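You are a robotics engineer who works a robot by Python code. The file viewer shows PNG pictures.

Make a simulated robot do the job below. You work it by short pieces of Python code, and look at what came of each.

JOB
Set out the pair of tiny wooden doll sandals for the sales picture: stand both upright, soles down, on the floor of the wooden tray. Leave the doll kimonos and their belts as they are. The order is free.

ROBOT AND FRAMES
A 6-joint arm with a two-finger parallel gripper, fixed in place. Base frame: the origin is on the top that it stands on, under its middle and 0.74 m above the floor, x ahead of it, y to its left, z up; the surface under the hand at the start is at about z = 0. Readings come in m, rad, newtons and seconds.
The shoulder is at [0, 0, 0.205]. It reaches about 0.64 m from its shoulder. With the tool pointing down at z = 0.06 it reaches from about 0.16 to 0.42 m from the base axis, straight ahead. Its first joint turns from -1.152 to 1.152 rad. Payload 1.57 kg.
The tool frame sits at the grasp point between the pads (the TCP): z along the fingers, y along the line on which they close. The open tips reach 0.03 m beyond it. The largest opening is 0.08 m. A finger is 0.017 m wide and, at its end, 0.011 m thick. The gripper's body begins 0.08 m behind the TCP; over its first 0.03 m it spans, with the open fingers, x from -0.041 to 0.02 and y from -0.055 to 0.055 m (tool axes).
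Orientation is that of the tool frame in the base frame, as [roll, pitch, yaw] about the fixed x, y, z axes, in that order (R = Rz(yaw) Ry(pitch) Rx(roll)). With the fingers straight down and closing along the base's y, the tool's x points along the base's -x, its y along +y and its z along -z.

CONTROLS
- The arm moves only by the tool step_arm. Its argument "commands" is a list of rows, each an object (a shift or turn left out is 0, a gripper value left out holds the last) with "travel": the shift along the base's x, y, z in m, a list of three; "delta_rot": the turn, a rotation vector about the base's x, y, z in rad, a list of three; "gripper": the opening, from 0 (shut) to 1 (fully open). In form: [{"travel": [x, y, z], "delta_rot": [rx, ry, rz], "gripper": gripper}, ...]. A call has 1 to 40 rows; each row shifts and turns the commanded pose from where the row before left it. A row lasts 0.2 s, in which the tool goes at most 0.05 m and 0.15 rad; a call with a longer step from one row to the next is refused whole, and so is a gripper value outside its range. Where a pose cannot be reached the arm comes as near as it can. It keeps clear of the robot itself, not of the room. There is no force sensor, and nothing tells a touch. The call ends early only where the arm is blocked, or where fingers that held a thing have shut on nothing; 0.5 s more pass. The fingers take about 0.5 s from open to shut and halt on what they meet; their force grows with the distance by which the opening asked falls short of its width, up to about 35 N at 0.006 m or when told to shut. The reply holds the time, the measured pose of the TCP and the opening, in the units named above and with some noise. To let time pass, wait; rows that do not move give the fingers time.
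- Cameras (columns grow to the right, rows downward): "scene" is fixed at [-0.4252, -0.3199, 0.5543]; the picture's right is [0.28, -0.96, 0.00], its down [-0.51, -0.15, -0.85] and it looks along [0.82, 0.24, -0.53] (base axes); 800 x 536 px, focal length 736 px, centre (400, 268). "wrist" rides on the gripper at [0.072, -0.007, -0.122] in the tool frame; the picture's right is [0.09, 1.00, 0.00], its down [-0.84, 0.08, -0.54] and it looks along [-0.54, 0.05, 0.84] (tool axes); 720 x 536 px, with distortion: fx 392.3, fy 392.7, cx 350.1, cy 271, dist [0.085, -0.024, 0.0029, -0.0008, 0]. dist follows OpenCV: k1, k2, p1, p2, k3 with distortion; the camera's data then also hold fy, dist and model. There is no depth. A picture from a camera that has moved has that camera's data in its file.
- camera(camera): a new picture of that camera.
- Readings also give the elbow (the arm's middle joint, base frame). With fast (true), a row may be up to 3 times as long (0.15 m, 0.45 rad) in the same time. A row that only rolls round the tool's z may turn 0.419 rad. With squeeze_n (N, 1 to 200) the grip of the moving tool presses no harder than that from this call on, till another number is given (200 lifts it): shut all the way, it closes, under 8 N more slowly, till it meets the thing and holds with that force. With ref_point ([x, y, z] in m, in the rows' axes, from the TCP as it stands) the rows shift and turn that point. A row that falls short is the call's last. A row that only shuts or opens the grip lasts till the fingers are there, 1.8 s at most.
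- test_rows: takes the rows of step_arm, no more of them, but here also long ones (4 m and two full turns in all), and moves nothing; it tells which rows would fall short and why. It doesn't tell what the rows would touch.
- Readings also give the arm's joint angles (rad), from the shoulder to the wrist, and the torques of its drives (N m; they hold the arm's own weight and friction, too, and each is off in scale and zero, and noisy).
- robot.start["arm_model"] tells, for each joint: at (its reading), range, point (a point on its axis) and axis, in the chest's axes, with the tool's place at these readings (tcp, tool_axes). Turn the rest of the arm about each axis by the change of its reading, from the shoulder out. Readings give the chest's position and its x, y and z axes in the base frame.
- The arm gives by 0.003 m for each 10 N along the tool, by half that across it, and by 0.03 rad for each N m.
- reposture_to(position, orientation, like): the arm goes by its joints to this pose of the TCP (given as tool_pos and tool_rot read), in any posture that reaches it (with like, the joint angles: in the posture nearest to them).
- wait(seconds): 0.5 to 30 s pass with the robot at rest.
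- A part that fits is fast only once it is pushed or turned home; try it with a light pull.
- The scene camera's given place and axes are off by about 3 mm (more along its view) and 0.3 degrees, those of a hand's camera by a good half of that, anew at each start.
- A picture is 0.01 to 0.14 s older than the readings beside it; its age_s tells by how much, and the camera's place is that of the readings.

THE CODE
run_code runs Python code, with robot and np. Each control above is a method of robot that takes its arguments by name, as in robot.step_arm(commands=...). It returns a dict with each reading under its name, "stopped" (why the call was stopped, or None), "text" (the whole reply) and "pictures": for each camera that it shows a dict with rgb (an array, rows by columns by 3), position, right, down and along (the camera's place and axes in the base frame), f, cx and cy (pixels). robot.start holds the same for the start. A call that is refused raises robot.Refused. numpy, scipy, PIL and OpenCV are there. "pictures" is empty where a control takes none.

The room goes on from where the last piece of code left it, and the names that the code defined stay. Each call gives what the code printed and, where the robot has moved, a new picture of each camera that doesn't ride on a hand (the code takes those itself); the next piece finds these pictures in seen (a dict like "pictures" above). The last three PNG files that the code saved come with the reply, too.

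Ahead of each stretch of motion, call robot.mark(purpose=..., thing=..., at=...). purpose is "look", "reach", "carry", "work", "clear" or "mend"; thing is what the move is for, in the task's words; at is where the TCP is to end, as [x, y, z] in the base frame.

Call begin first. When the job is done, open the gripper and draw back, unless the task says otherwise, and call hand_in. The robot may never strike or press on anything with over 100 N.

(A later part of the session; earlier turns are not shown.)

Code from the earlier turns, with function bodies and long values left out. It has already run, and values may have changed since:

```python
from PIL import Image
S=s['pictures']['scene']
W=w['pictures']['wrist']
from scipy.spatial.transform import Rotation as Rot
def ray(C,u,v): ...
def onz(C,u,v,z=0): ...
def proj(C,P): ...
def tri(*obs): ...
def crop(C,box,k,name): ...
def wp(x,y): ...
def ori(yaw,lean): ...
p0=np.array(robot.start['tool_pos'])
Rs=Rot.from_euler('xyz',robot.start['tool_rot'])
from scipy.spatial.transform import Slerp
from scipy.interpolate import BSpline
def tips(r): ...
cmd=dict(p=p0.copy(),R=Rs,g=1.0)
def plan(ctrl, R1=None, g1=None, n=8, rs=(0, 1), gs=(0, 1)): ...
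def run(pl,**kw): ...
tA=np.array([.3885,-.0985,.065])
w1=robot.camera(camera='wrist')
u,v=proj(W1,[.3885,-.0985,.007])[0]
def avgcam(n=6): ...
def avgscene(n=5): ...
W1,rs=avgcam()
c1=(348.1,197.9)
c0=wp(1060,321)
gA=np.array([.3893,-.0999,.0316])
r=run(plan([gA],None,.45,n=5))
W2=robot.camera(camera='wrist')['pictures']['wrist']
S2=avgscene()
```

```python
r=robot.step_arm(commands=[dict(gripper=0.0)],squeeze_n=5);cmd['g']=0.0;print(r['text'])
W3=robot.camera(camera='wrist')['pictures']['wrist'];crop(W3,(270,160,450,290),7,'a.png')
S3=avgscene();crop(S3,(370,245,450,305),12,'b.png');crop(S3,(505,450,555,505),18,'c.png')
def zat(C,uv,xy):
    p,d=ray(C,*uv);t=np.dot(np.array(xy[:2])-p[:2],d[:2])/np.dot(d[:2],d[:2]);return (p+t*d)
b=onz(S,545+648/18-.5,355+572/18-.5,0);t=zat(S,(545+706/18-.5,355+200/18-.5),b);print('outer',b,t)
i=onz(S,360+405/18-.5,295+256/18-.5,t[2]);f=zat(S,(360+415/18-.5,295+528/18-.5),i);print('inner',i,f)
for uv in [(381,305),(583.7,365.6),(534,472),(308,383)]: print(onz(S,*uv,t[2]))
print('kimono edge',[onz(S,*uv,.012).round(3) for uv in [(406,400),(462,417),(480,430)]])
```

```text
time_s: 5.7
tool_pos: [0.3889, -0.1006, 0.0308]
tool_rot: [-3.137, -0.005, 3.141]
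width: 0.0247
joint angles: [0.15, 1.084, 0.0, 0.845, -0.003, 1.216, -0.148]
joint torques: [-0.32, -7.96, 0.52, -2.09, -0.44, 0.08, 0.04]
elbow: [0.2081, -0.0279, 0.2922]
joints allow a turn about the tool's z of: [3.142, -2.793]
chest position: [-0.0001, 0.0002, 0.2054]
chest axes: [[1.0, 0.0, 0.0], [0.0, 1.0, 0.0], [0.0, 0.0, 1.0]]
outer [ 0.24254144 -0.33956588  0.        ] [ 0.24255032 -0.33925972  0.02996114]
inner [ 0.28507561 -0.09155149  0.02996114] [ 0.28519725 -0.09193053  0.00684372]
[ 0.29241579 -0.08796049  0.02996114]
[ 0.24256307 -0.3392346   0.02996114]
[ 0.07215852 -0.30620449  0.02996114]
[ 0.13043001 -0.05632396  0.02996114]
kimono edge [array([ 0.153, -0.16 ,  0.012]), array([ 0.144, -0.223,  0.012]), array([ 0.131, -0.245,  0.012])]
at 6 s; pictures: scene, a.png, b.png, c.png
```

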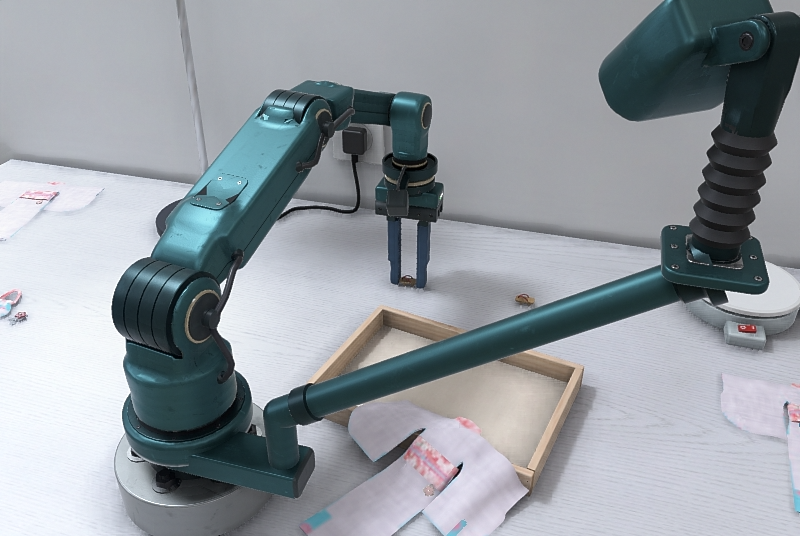

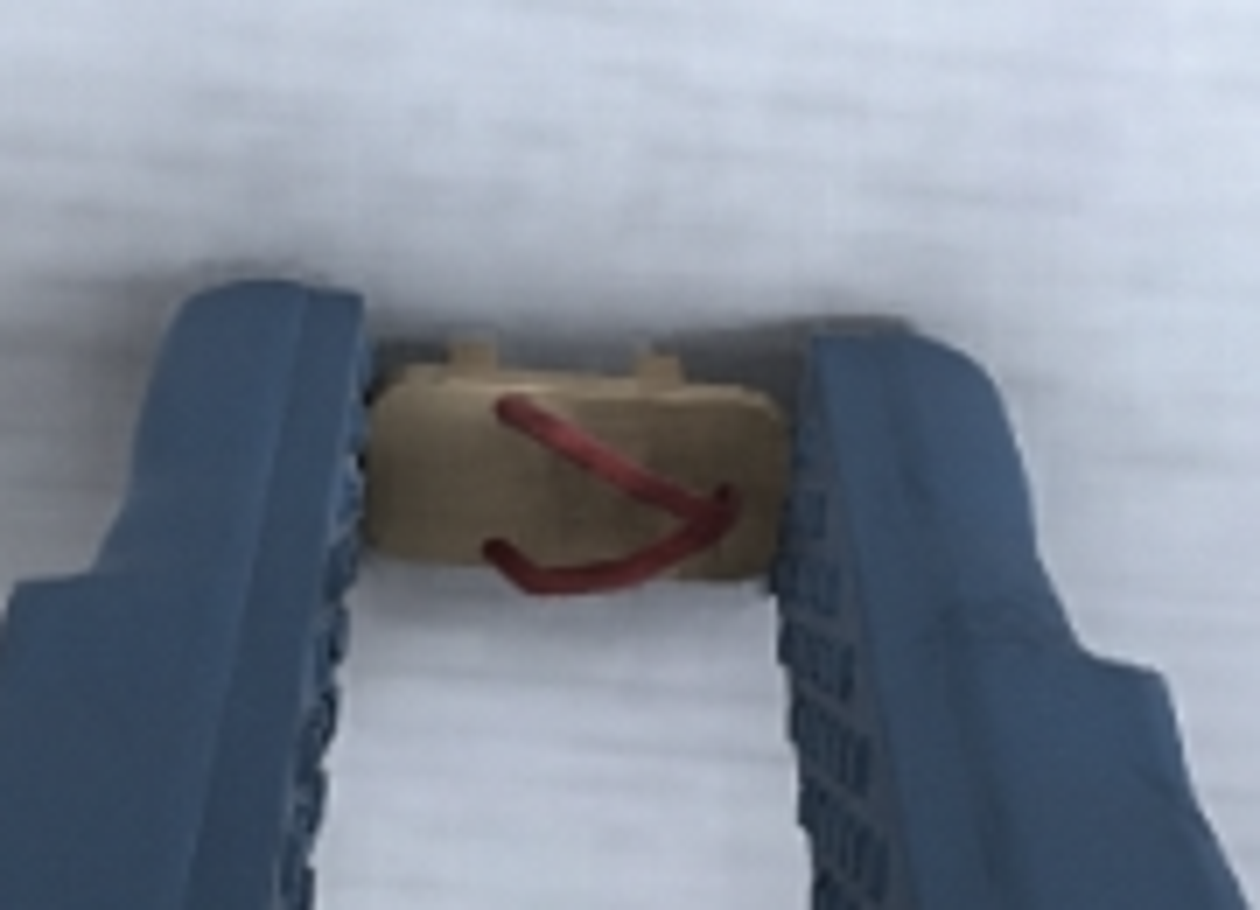

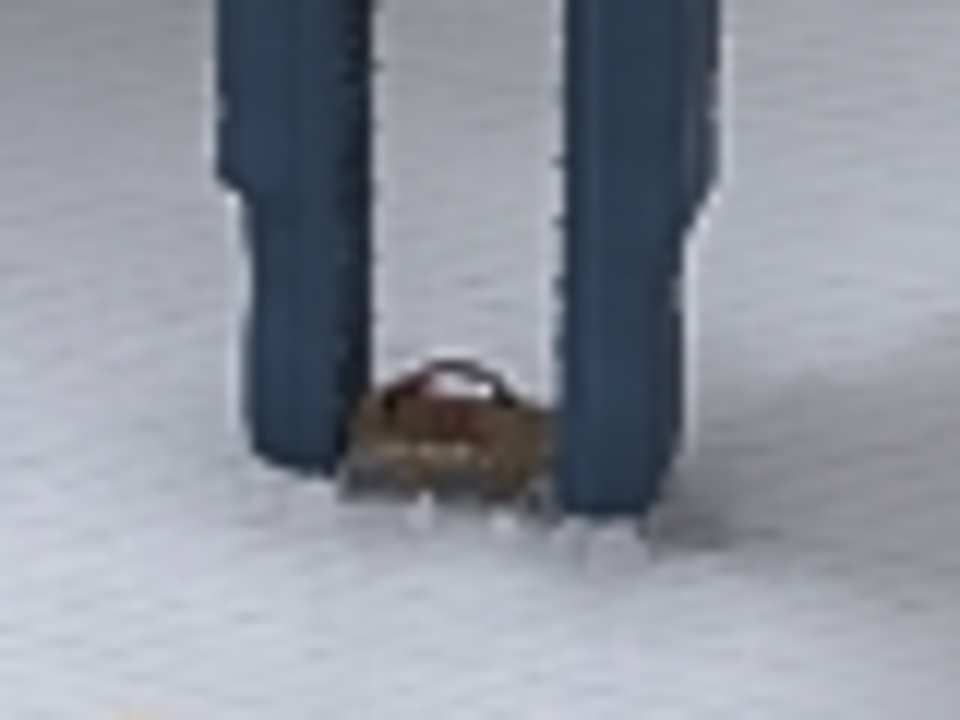

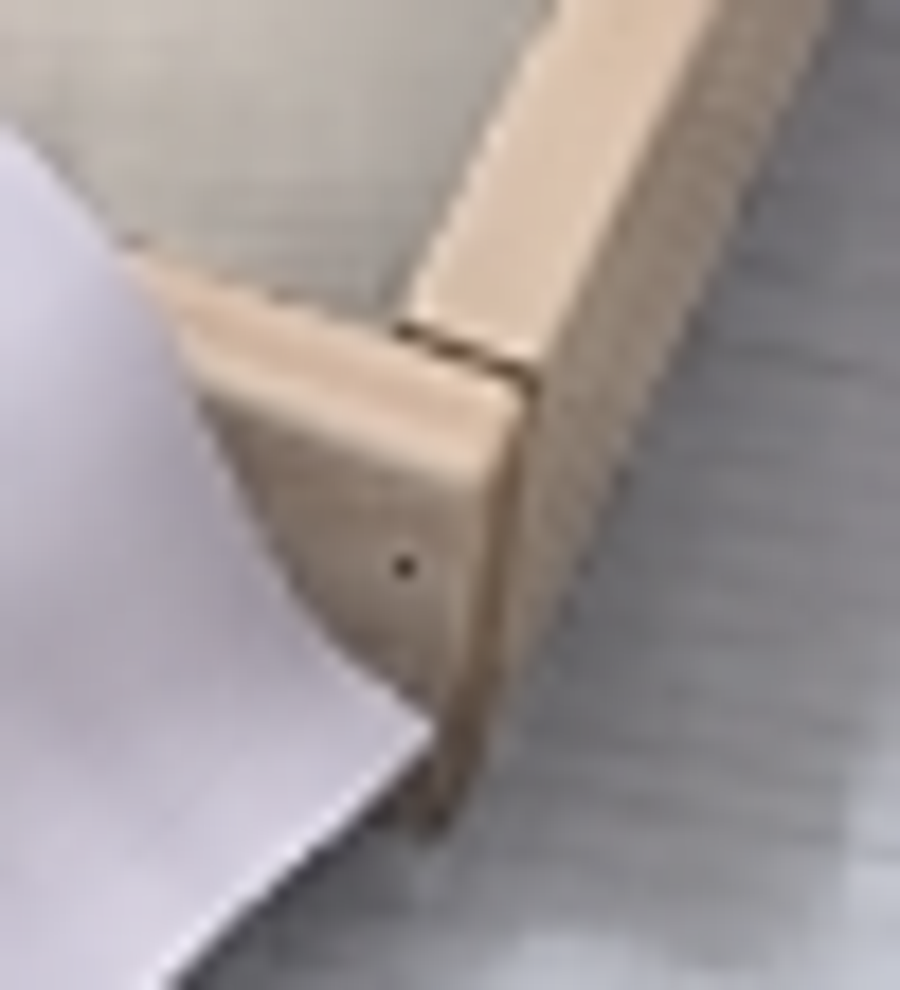

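```python
b=onz(S,528.7,495.9,0);print('near corner',b,zat(S,(531.4,475.6),b))
pA=np.array([.205,-.238]);pB=pA-.022*np.array([np.cos(np.radians(-11)),np.sin(np.radians(-11))])
print(pB,proj(S,[[*pA,.012],[*pB,.012]]))
pl=plan([[.3893,-.0999,.135],[*pA,.15],[*pA,.052]],ori(-11,0),None,n=15,rs=(.1,.85))
print(pl[2].round(3))
robot.mark(purpose='carry',thing='first wooden doll sandal',at=[*pA,.037])
r=run(pl)
W4=robot.camera(camera='wrist')['pictures']['wrist'];crop(W4,(270,160,450,290),7,'a.png');Image.fromarray(W4['rgb']).save('c.png')
S4=avgscene();crop(S4,(450,350,530,410),12,'b.png')
```

```text
near corner [ 0.06933643 -0.30442255  0.        ] [ 0.06933521 -0.30438369  0.02758898]
[ 0.1834042 -0.2338022] [[486.44089165 382.79154803]
 [479.0378677  394.66177261]]
[[ 0.389 -0.1    0.035]
 [ 0.388 -0.101  0.045]
 [ 0.384 -0.104  0.06 ]
 [ 0.374 -0.111  0.077]
 [ 0.359 -0.123  0.094]
 [ 0.338 -0.139  0.107]
 [ 0.313 -0.157  0.115]
 [ 0.288 -0.176  0.118]
 [ 0.263 -0.195  0.116]
 [ 0.24  -0.211  0.108]
 [ 0.222 -0.225  0.096]
 [ 0.211 -0.233  0.08 ]
 [ 0.206 -0.237  0.065]
 [ 0.205 -0.238  0.055]
 [ 0.205 -0.238  0.052]]
time_s: 9.1
tool_pos: [0.2042, -0.239, 0.0531]
tool_rot: [3.139, -0.002, 2.956]
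width: 0.0248
joint angles: [0.735, 0.618, 0.0, 1.669, 0.002, 0.857, -0.548]
joint torques: [-0.63, -5.6, 0.53, -1.5, -0.37, -0.02, 0.08]
elbow: [0.1116, -0.1021, 0.3759]
joints allow a turn about the tool's z of: [3.491, -2.443]
chest position: [-0.0001, 0.0002, 0.2054]
chest axes: [[1.0, 0.0, 0.0], [0.0, 1.0, 0.0], [0.0, 0.0, 1.0]] None cmd [ 0.205 -0.238  0.052]
at 9 s; pictures: scene, a.png, c.png, b.png
```

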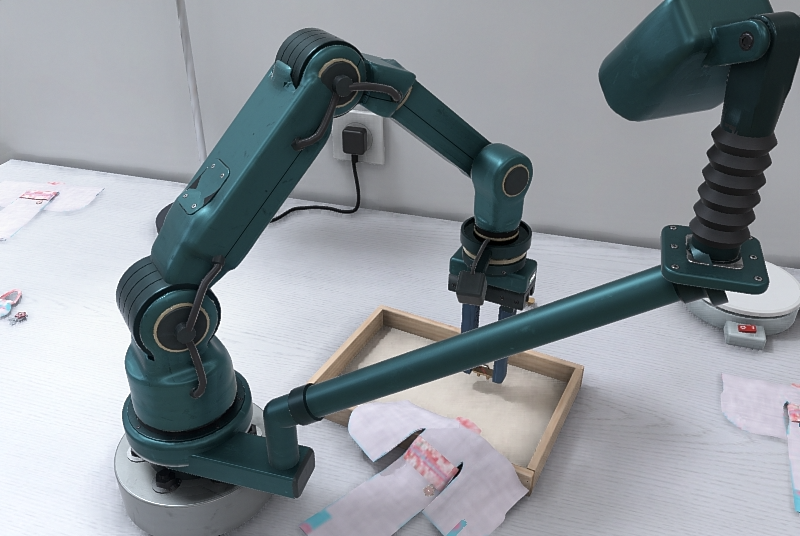

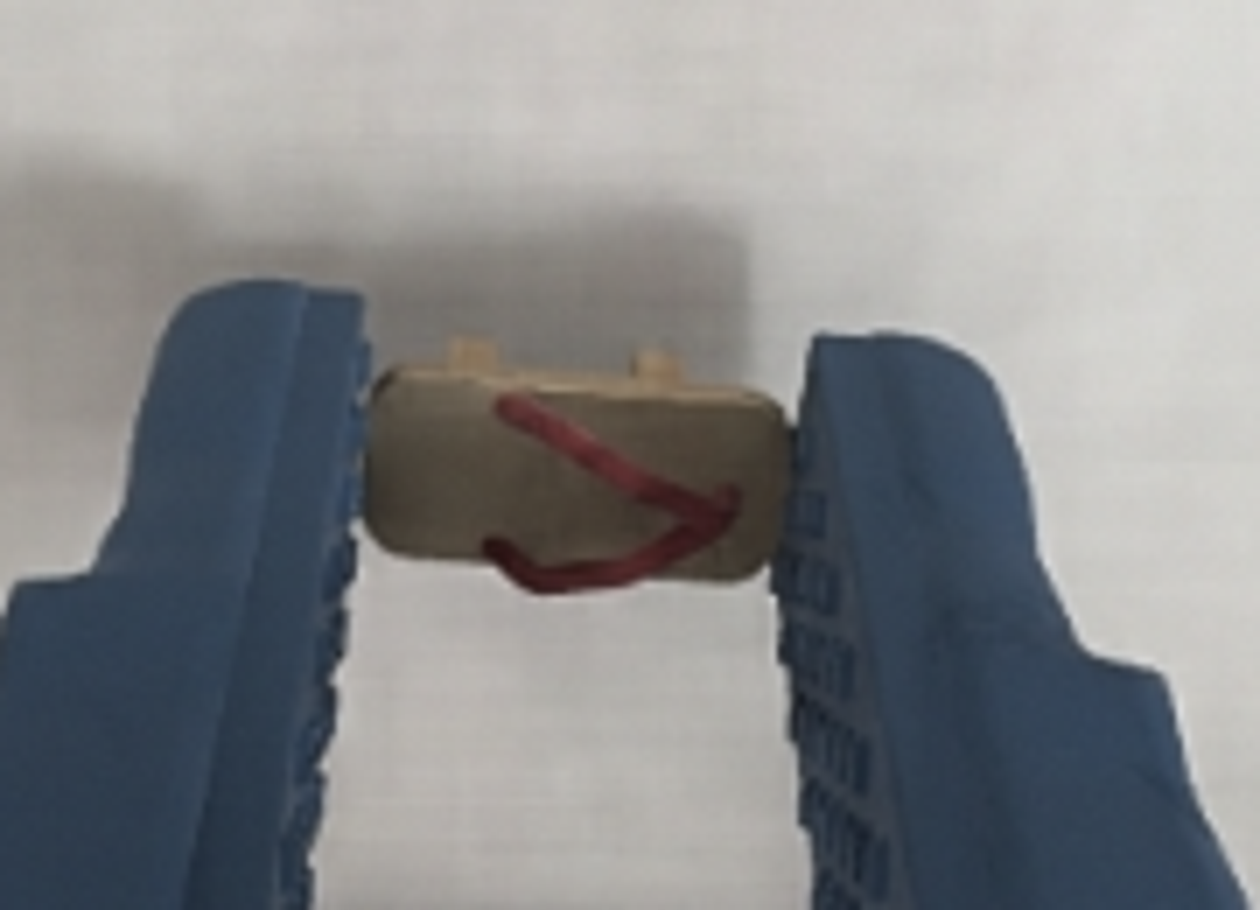

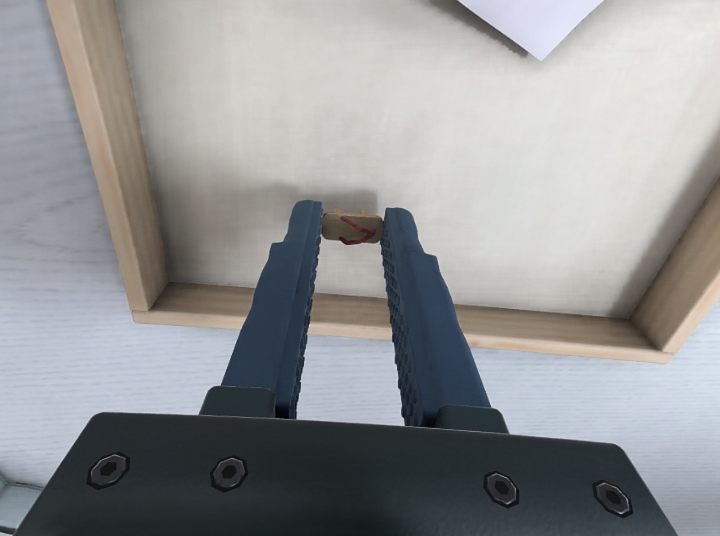

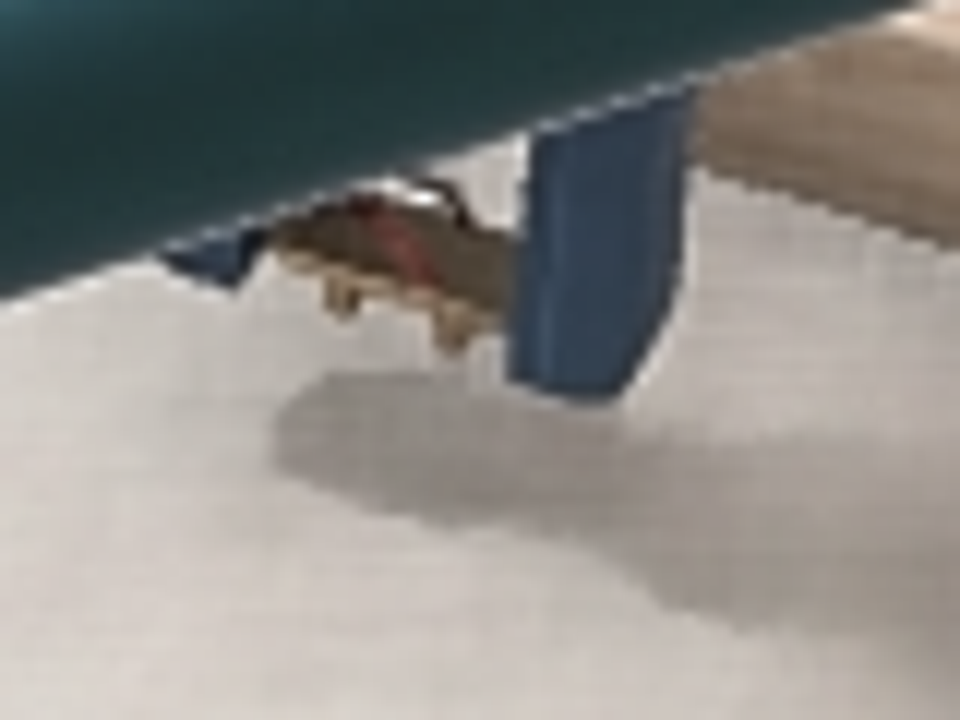

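```python
print(tri((W4,631,319),(S,382.6,323.8)))
print(tri((W4,669,362),(S,381,305)),tri((W4,669,362),(W,281.7,179)),tri((S,381,305),(W,281.7,179)))
print(tri((W4,134,322),(S,583.7,365.6)))
print('shadow',tri((W4,270+748/7-.5,160+208/7-.5),(S4,450+268/12-.5,350+462/12-.5)))
crop(W4,(110,260,200,335),10,'a.png');crop(W4,(600,295,690,370),10,'b.png')
```

```text
(array([ 0.2847, -0.0925,  0.0061]), [0.0011, 0.0011])
(array([ 0.291 , -0.0885,  0.0305]), [0.0004, 0.0004]) (array([ 0.2917, -0.0885,  0.03  ]), [0.0006, 0.0006]) (array([ 0.2919, -0.0884,  0.0305]), [0.0003, 0.0003])
(array([ 0.2399, -0.3392,  0.0323]), [0.0002, 0.0002])
shadow (array([ 0.1956, -0.2239,  0.0088]), [0.0004, 0.0004])
at 9 s; pictures: a.png, b.png
```

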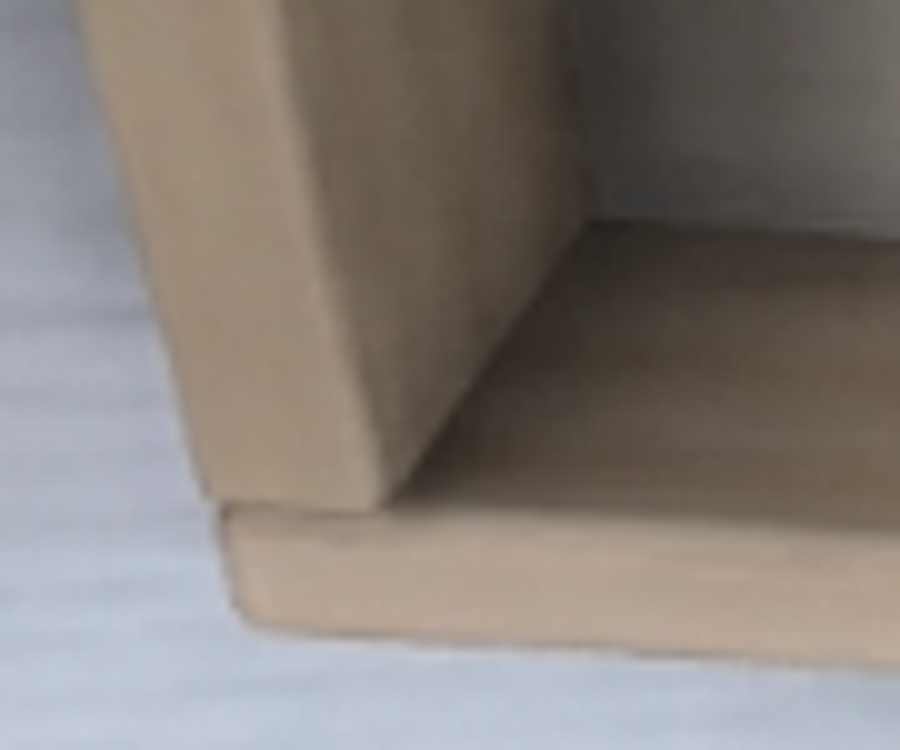

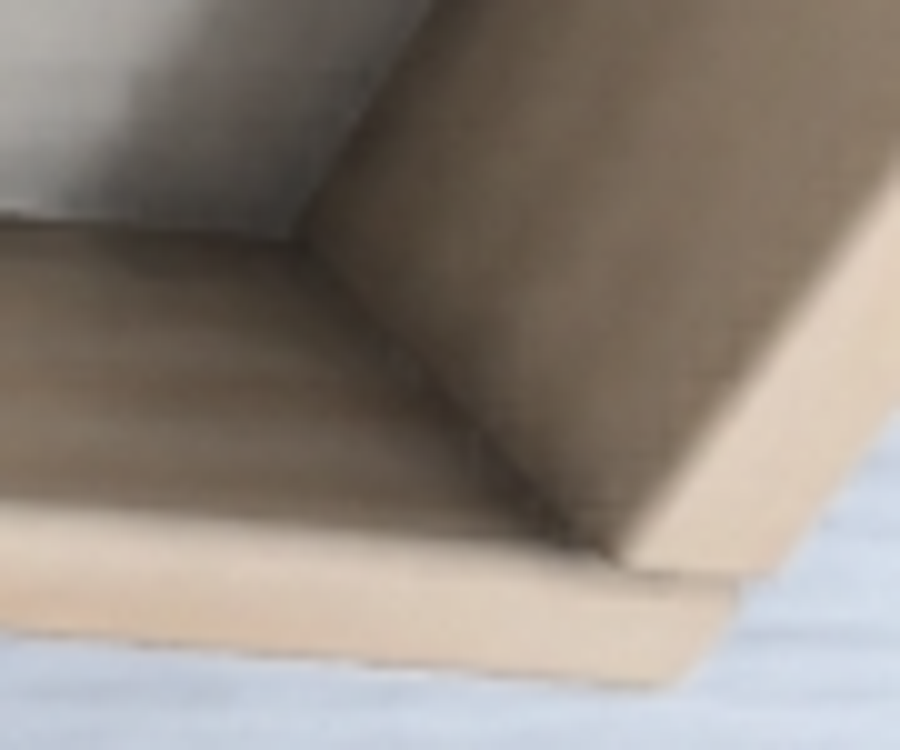

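```python
r=run(plan([[*pA,.0365]],None,None,n=4))
W5=robot.camera(camera='wrist')['pictures']['wrist'];crop(W5,(270,160,450,290),7,'a.png')
S5=avgscene();crop(S5,(450,350,530,410),12,'b.png')
```

```text
time_s: 10.3
tool_pos: [0.2038, -0.2387, 0.0365]
tool_rot: [3.137, -0.002, 2.956]
width: 0.0248
joint angles: [0.735, 0.663, 0.0, 1.684, 0.002, 0.798, -0.55]
joint torques: [-0.22, -5.81, 0.58, -1.4, -0.33, -0.01, 0.04]
elbow: [0.117, -0.1056, 0.3687]
joints allow a turn about the tool's z of: [3.491, -2.443]
chest position: [-0.0001, 0.0002, 0.2054]
chest axes: [[1.0, 0.0, 0.0], [0.0, 1.0, 0.0], [0.0, 0.0, 1.0]] None cmd [ 0.205  -0.238   0.0365]
at 10 s; pictures: scene, a.png, b.png
```

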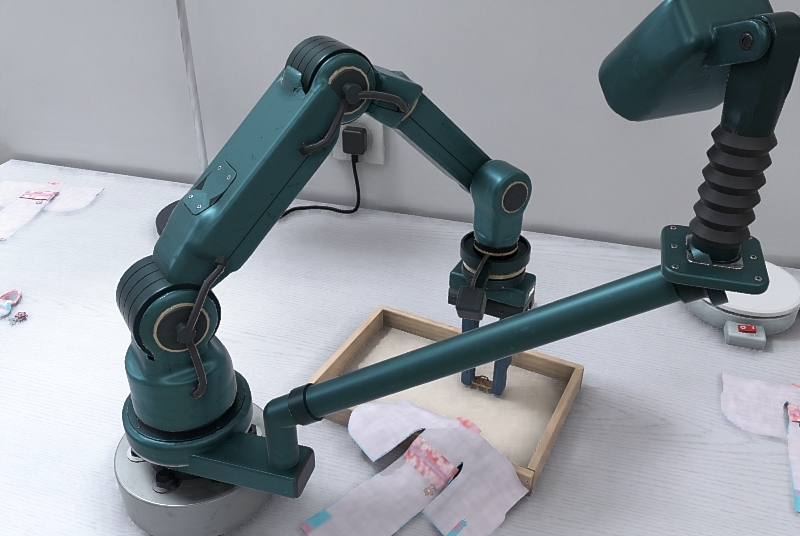

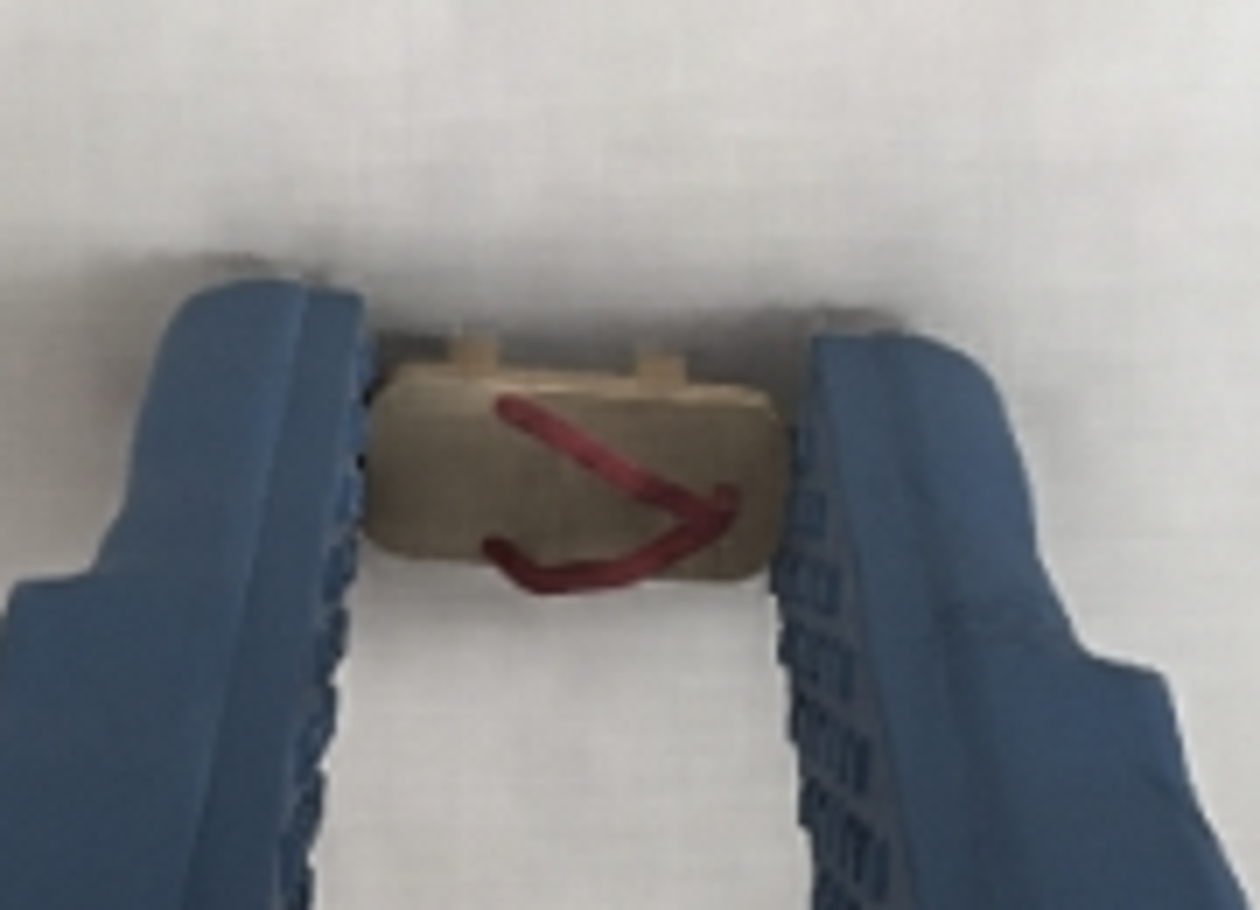

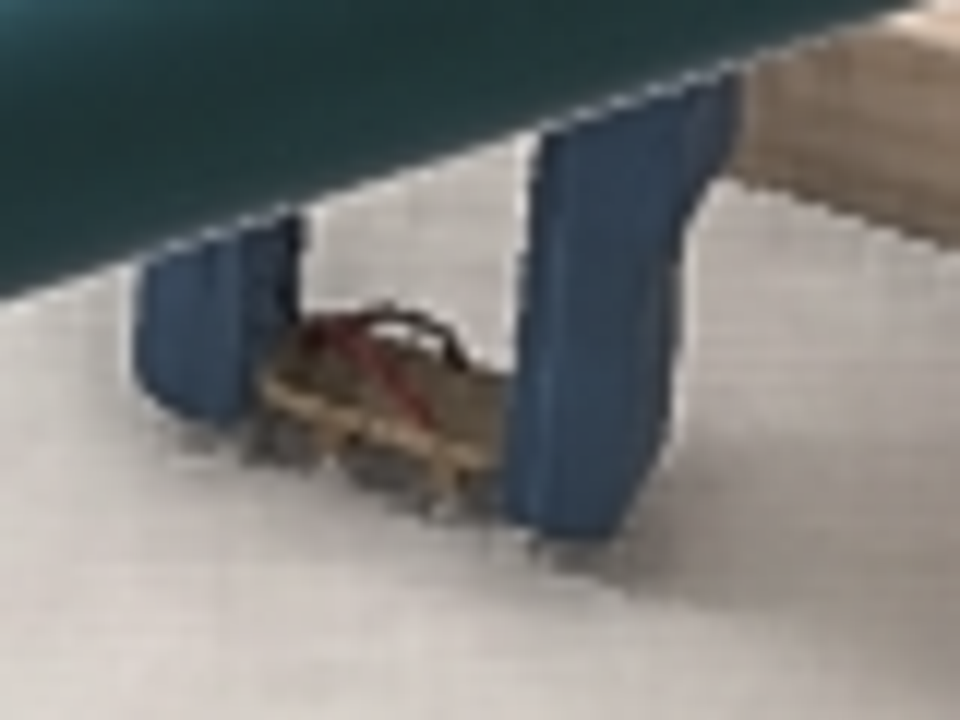

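```python
r=run(plan([[*pA,.0354]],None,None,n=1))
W6=robot.camera(camera='wrist')['pictures']['wrist'];crop(W6,(270,160,450,290),7,'a.png')
robot.mark(purpose='clear',thing='first wooden doll sandal',at=[*pA,.0354])
r=run(plan([[*pA,.0354]],None,.48,n=1)) if False else robot.step_arm(commands=[dict(gripper=.48)]);cmd['g']=.48;print(r['text'])
W7=robot.camera(camera='wrist')['pictures']['wrist'];crop(W7,(270,160,450,290),7,'b.png')
S5=avgscene();crop(S5,(450,350,530,410),12,'c.png')
print('B from W1',onz(W1,22,166,.006), onz(W,*wp(175,248),.006), onz(W,*c0,.006))
```

```text
time_s: 10.8
tool_pos: [0.2041, -0.2385, 0.0345]
tool_rot: [3.139, -0.002, 2.956]
width: 0.0248
joint angles: [0.735, 0.667, 0.0, 1.686, 0.002, 0.792, -0.55]
joint torques: [-0.25, -5.8, 0.53, -1.4, -0.29, 0.03, 0.03]
elbow: [0.1149, -0.1065, 0.3716]
joints allow a turn about the tool's z of: [3.491, -2.443]
chest position: [-0.0001, 0.0002, 0.2054]
chest axes: [[1.0, 0.0, 0.0], [0.0, 1.0, 0.0], [0.0, 0.0, 1.0]] None cmd [ 0.205  -0.238   0.0354]
time_s: 11.3
tool_pos: [0.204, -0.2385, 0.0345]
tool_rot: [3.139, -0.002, 2.956]
width: 0.0386
joint angles: [0.735, 0.667, 0.0, 1.686, 0.002, 0.792, -0.55]
joint torques: [-0.33, -6.25, 0.51, -1.65, -0.33, 0.08, 0.04]
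elbow: [0.1149, -0.1065, 0.3716]
joints allow a turn about the tool's z of: [3.491, -2.443]
chest position: [-0.0001, 0.0002, 0.2054]
chest axes: [[1.0, 0.0, 0.0], [0.0, 1.0, 0.0], [0.0, 0.0, 1.0]]
B from W1 [ 0.39010744 -0.24611428  0.006     ] [ 0.38934789 -0.25887328  0.006     ] [ 0.3897495  -0.09902419  0.006     ]
at 11 s; pictures: scene, a.png, b.png, c.png
```

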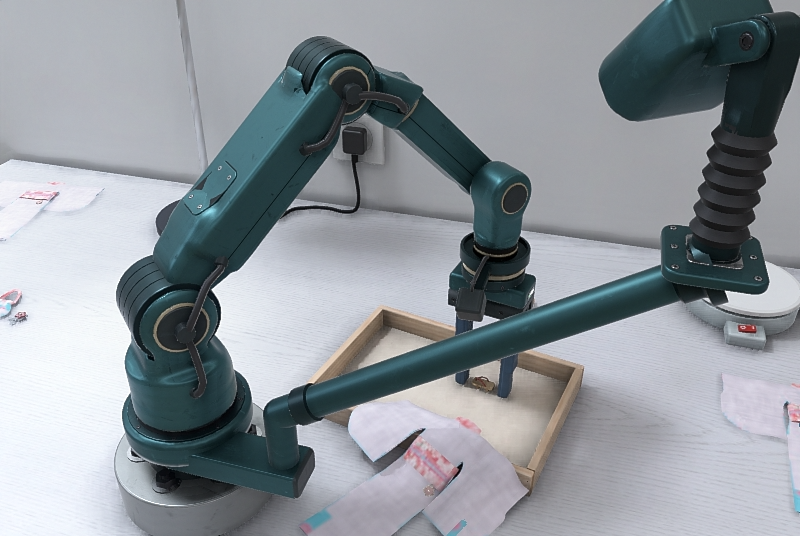

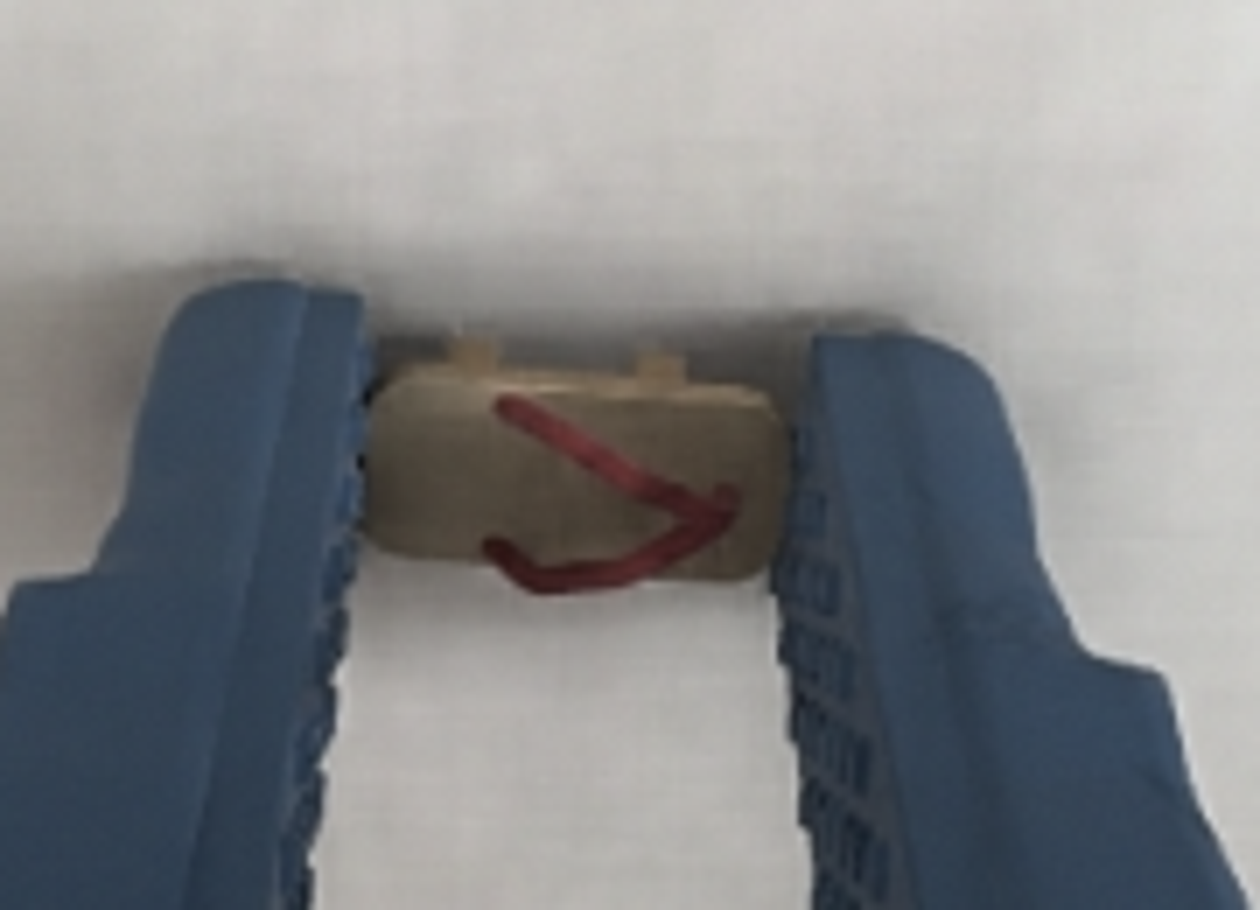

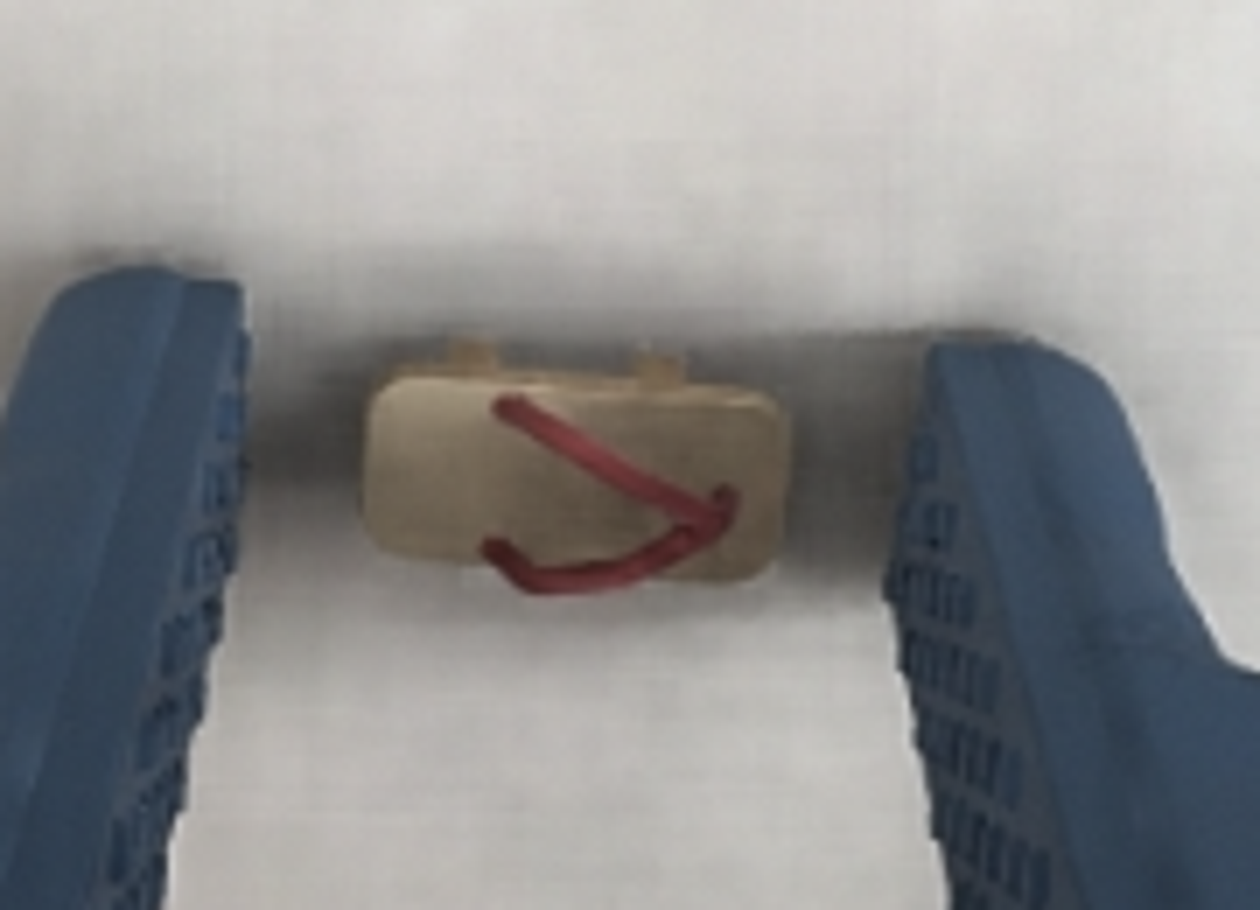

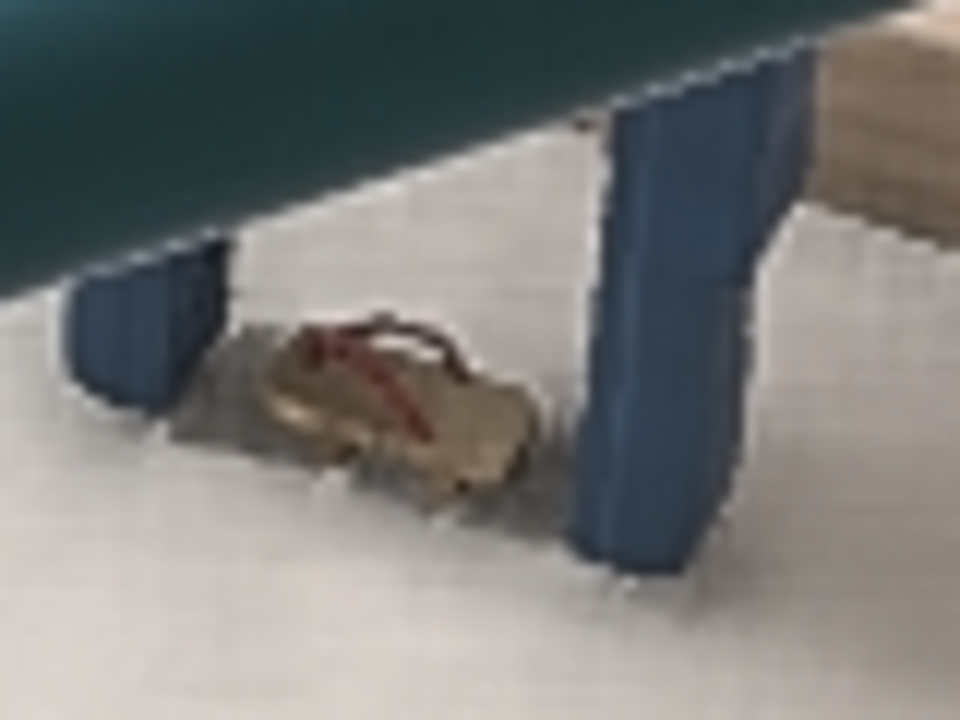

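```python
RB=ori(0,14)
tB=np.array([.390,-.2592,.024])-RB.apply([0,0,.03])
pl=plan([[*pA,.135],[.345,-.255,.145],tB],RB,.5,n=13,rs=(.15,.75),gs=(.3,.8))
print(pl[2].round(3),robot.test_rows(commands=pl[0])['text'])
robot.mark(purpose='reach',thing='second wooden doll sandal',at=tB.tolist())
r=run(pl)
W8=robot.camera(camera='wrist')['pictures']['wrist'];crop(W8,(270,130,450,260),7,'a.png')
S8=avgscene();crop(S8,(485,260,565,320),12,'b.png')
```

```text
[[ 0.205 -0.238  0.039]
 [ 0.206 -0.238  0.05 ]
 [ 0.21  -0.239  0.066]
 [ 0.221 -0.24   0.086]
 [ 0.241 -0.242  0.104]
 [ 0.269 -0.246  0.114]
 [ 0.299 -0.249  0.116]
 [ 0.327 -0.253  0.109]
 [ 0.35  -0.255  0.096]
 [ 0.367 -0.257  0.08 ]
 [ 0.376 -0.258  0.066]
 [ 0.381 -0.259  0.056]
 [ 0.383 -0.259  0.053]] every row is in reach
time_s: 14.7
tool_pos: [0.382, -0.2598, 0.053]
tool_rot: [-3.141, 0.247, -3.14]
width: 0.0386
joint angles: [0.569, 1.3, 0.0, 0.278, 0.134, 1.358, -0.585]
joint torques: [-0.18, -9.02, 0.55, -2.01, -0.33, -0.18, 0.02]
elbow: [0.1875, -0.1229, 0.2416]
joints allow a turn about the tool's z of: [3.491, -2.443]
chest position: [-0.0001, 0.0002, 0.2054]
chest axes: [[1.0, 0.0, 0.0], [0.0, 1.0, 0.0], [0.0, 0.0, 1.0]] None cmd [ 0.38274234 -0.2592      0.05310887]
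at 15 s; pictures: scene, a.png, b.png
```

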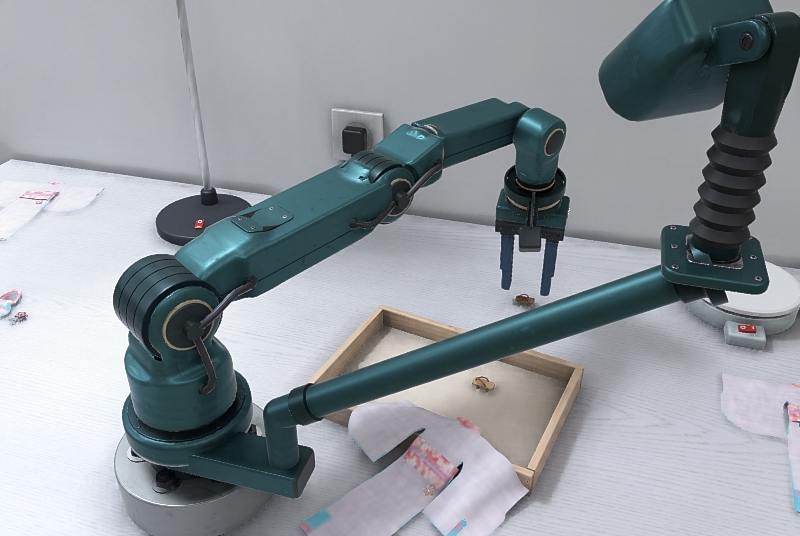

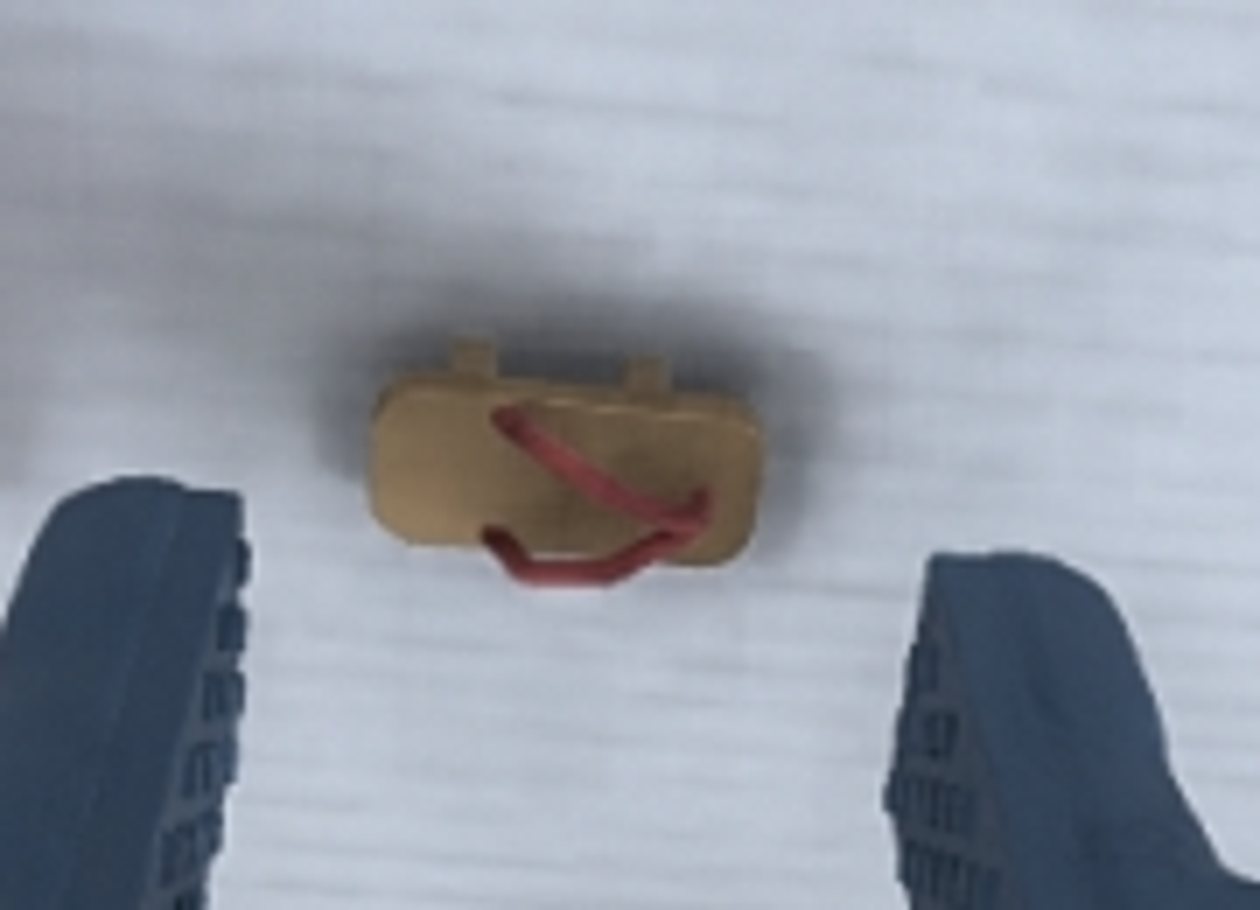

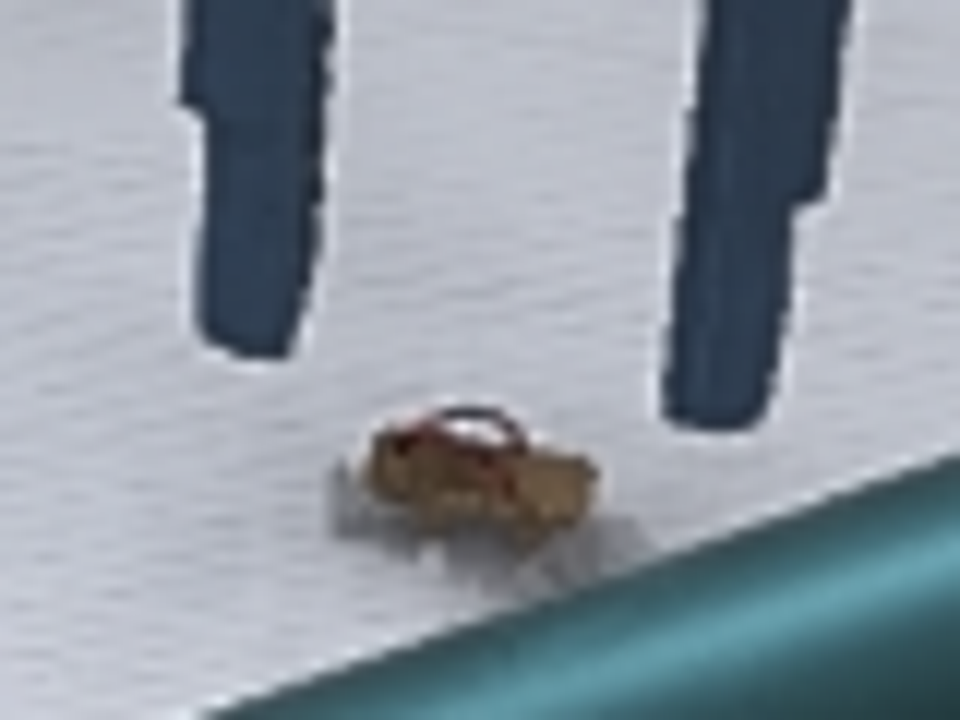

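```python
f=lambda x,y:(270+x/7-.5,130+y/7-.5)
T=tips(r);print(T)
c=onz(W8,*f(565,480),.006)
tp=np.array([onz(W8,*f(*p),z) for p,z in zip([(241,494),(245,745),(930,556),(886,797)],T[:,2])]);print(c,tp,tp.mean(0))
off=c[:2]-tp.mean(0)[:2];print(off)
assert np.abs(off).max()<.005
gB=cmd['p']+np.array([off[0]+.001,off[1],.0033-.024])
robot.mark(purpose='reach',thing='second wooden doll sandal',at=gB.tolist())
r=run(plan([gB],None,None,n=4));print(tips(r))
W9=robot.camera(camera='wrist')['pictures']['wrist'];crop(W9,(270,160,450,290),7,'a.png')
S8=avgscene();crop(S8,(485,260,565,320),12,'b.png')
```

```text
[[ 0.38112083 -0.2791192   0.02184337]
 [ 0.39760486 -0.27909295  0.0259998 ]
 [ 0.38106494 -0.24051925  0.02182119]
 [ 0.39754898 -0.24049299  0.02597762]]
[ 0.38810886 -0.26025415  0.006     ] [[ 0.37947205 -0.27935474  0.02184337]
 [ 0.39491591 -0.27865866  0.0259998 ]
 [ 0.37969808 -0.23938815  0.02182119]
 [ 0.39495124 -0.23950607  0.02597762]] [ 0.38725932 -0.25922691  0.0239105 ]
[ 0.00084954 -0.00102724]
time_s: 16.1
tool_pos: [0.3851, -0.2606, 0.0334]
tool_rot: [-3.141, 0.247, -3.14]
width: 0.0386
joint angles: [0.571, 1.365, 0.0, 0.239, 0.136, 1.333, -0.59]
joint torques: [-0.66, -8.15, 0.55, -2.24, -0.36, -0.2, 0.08]
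elbow: [0.1904, -0.1217, 0.2296]
joints allow a turn about the tool's z of: [3.491, -2.269]
chest position: [-0.0001, 0.0002, 0.2054]
chest axes: [[1.0, 0.0, 0.0], [0.0, 1.0, 0.0], [0.0, 0.0, 1.0]] None cmd [ 0.38459188 -0.26022724  0.03240887]
[[ 0.38422083 -0.2799192   0.00224337]
 [ 0.40070486 -0.27989295  0.0063998 ]
 [ 0.38416494 -0.24131925  0.00222119]
 [ 0.40064898 -0.24129299  0.00637762]]
at 16 s; pictures: scene, a.png, b.png
```

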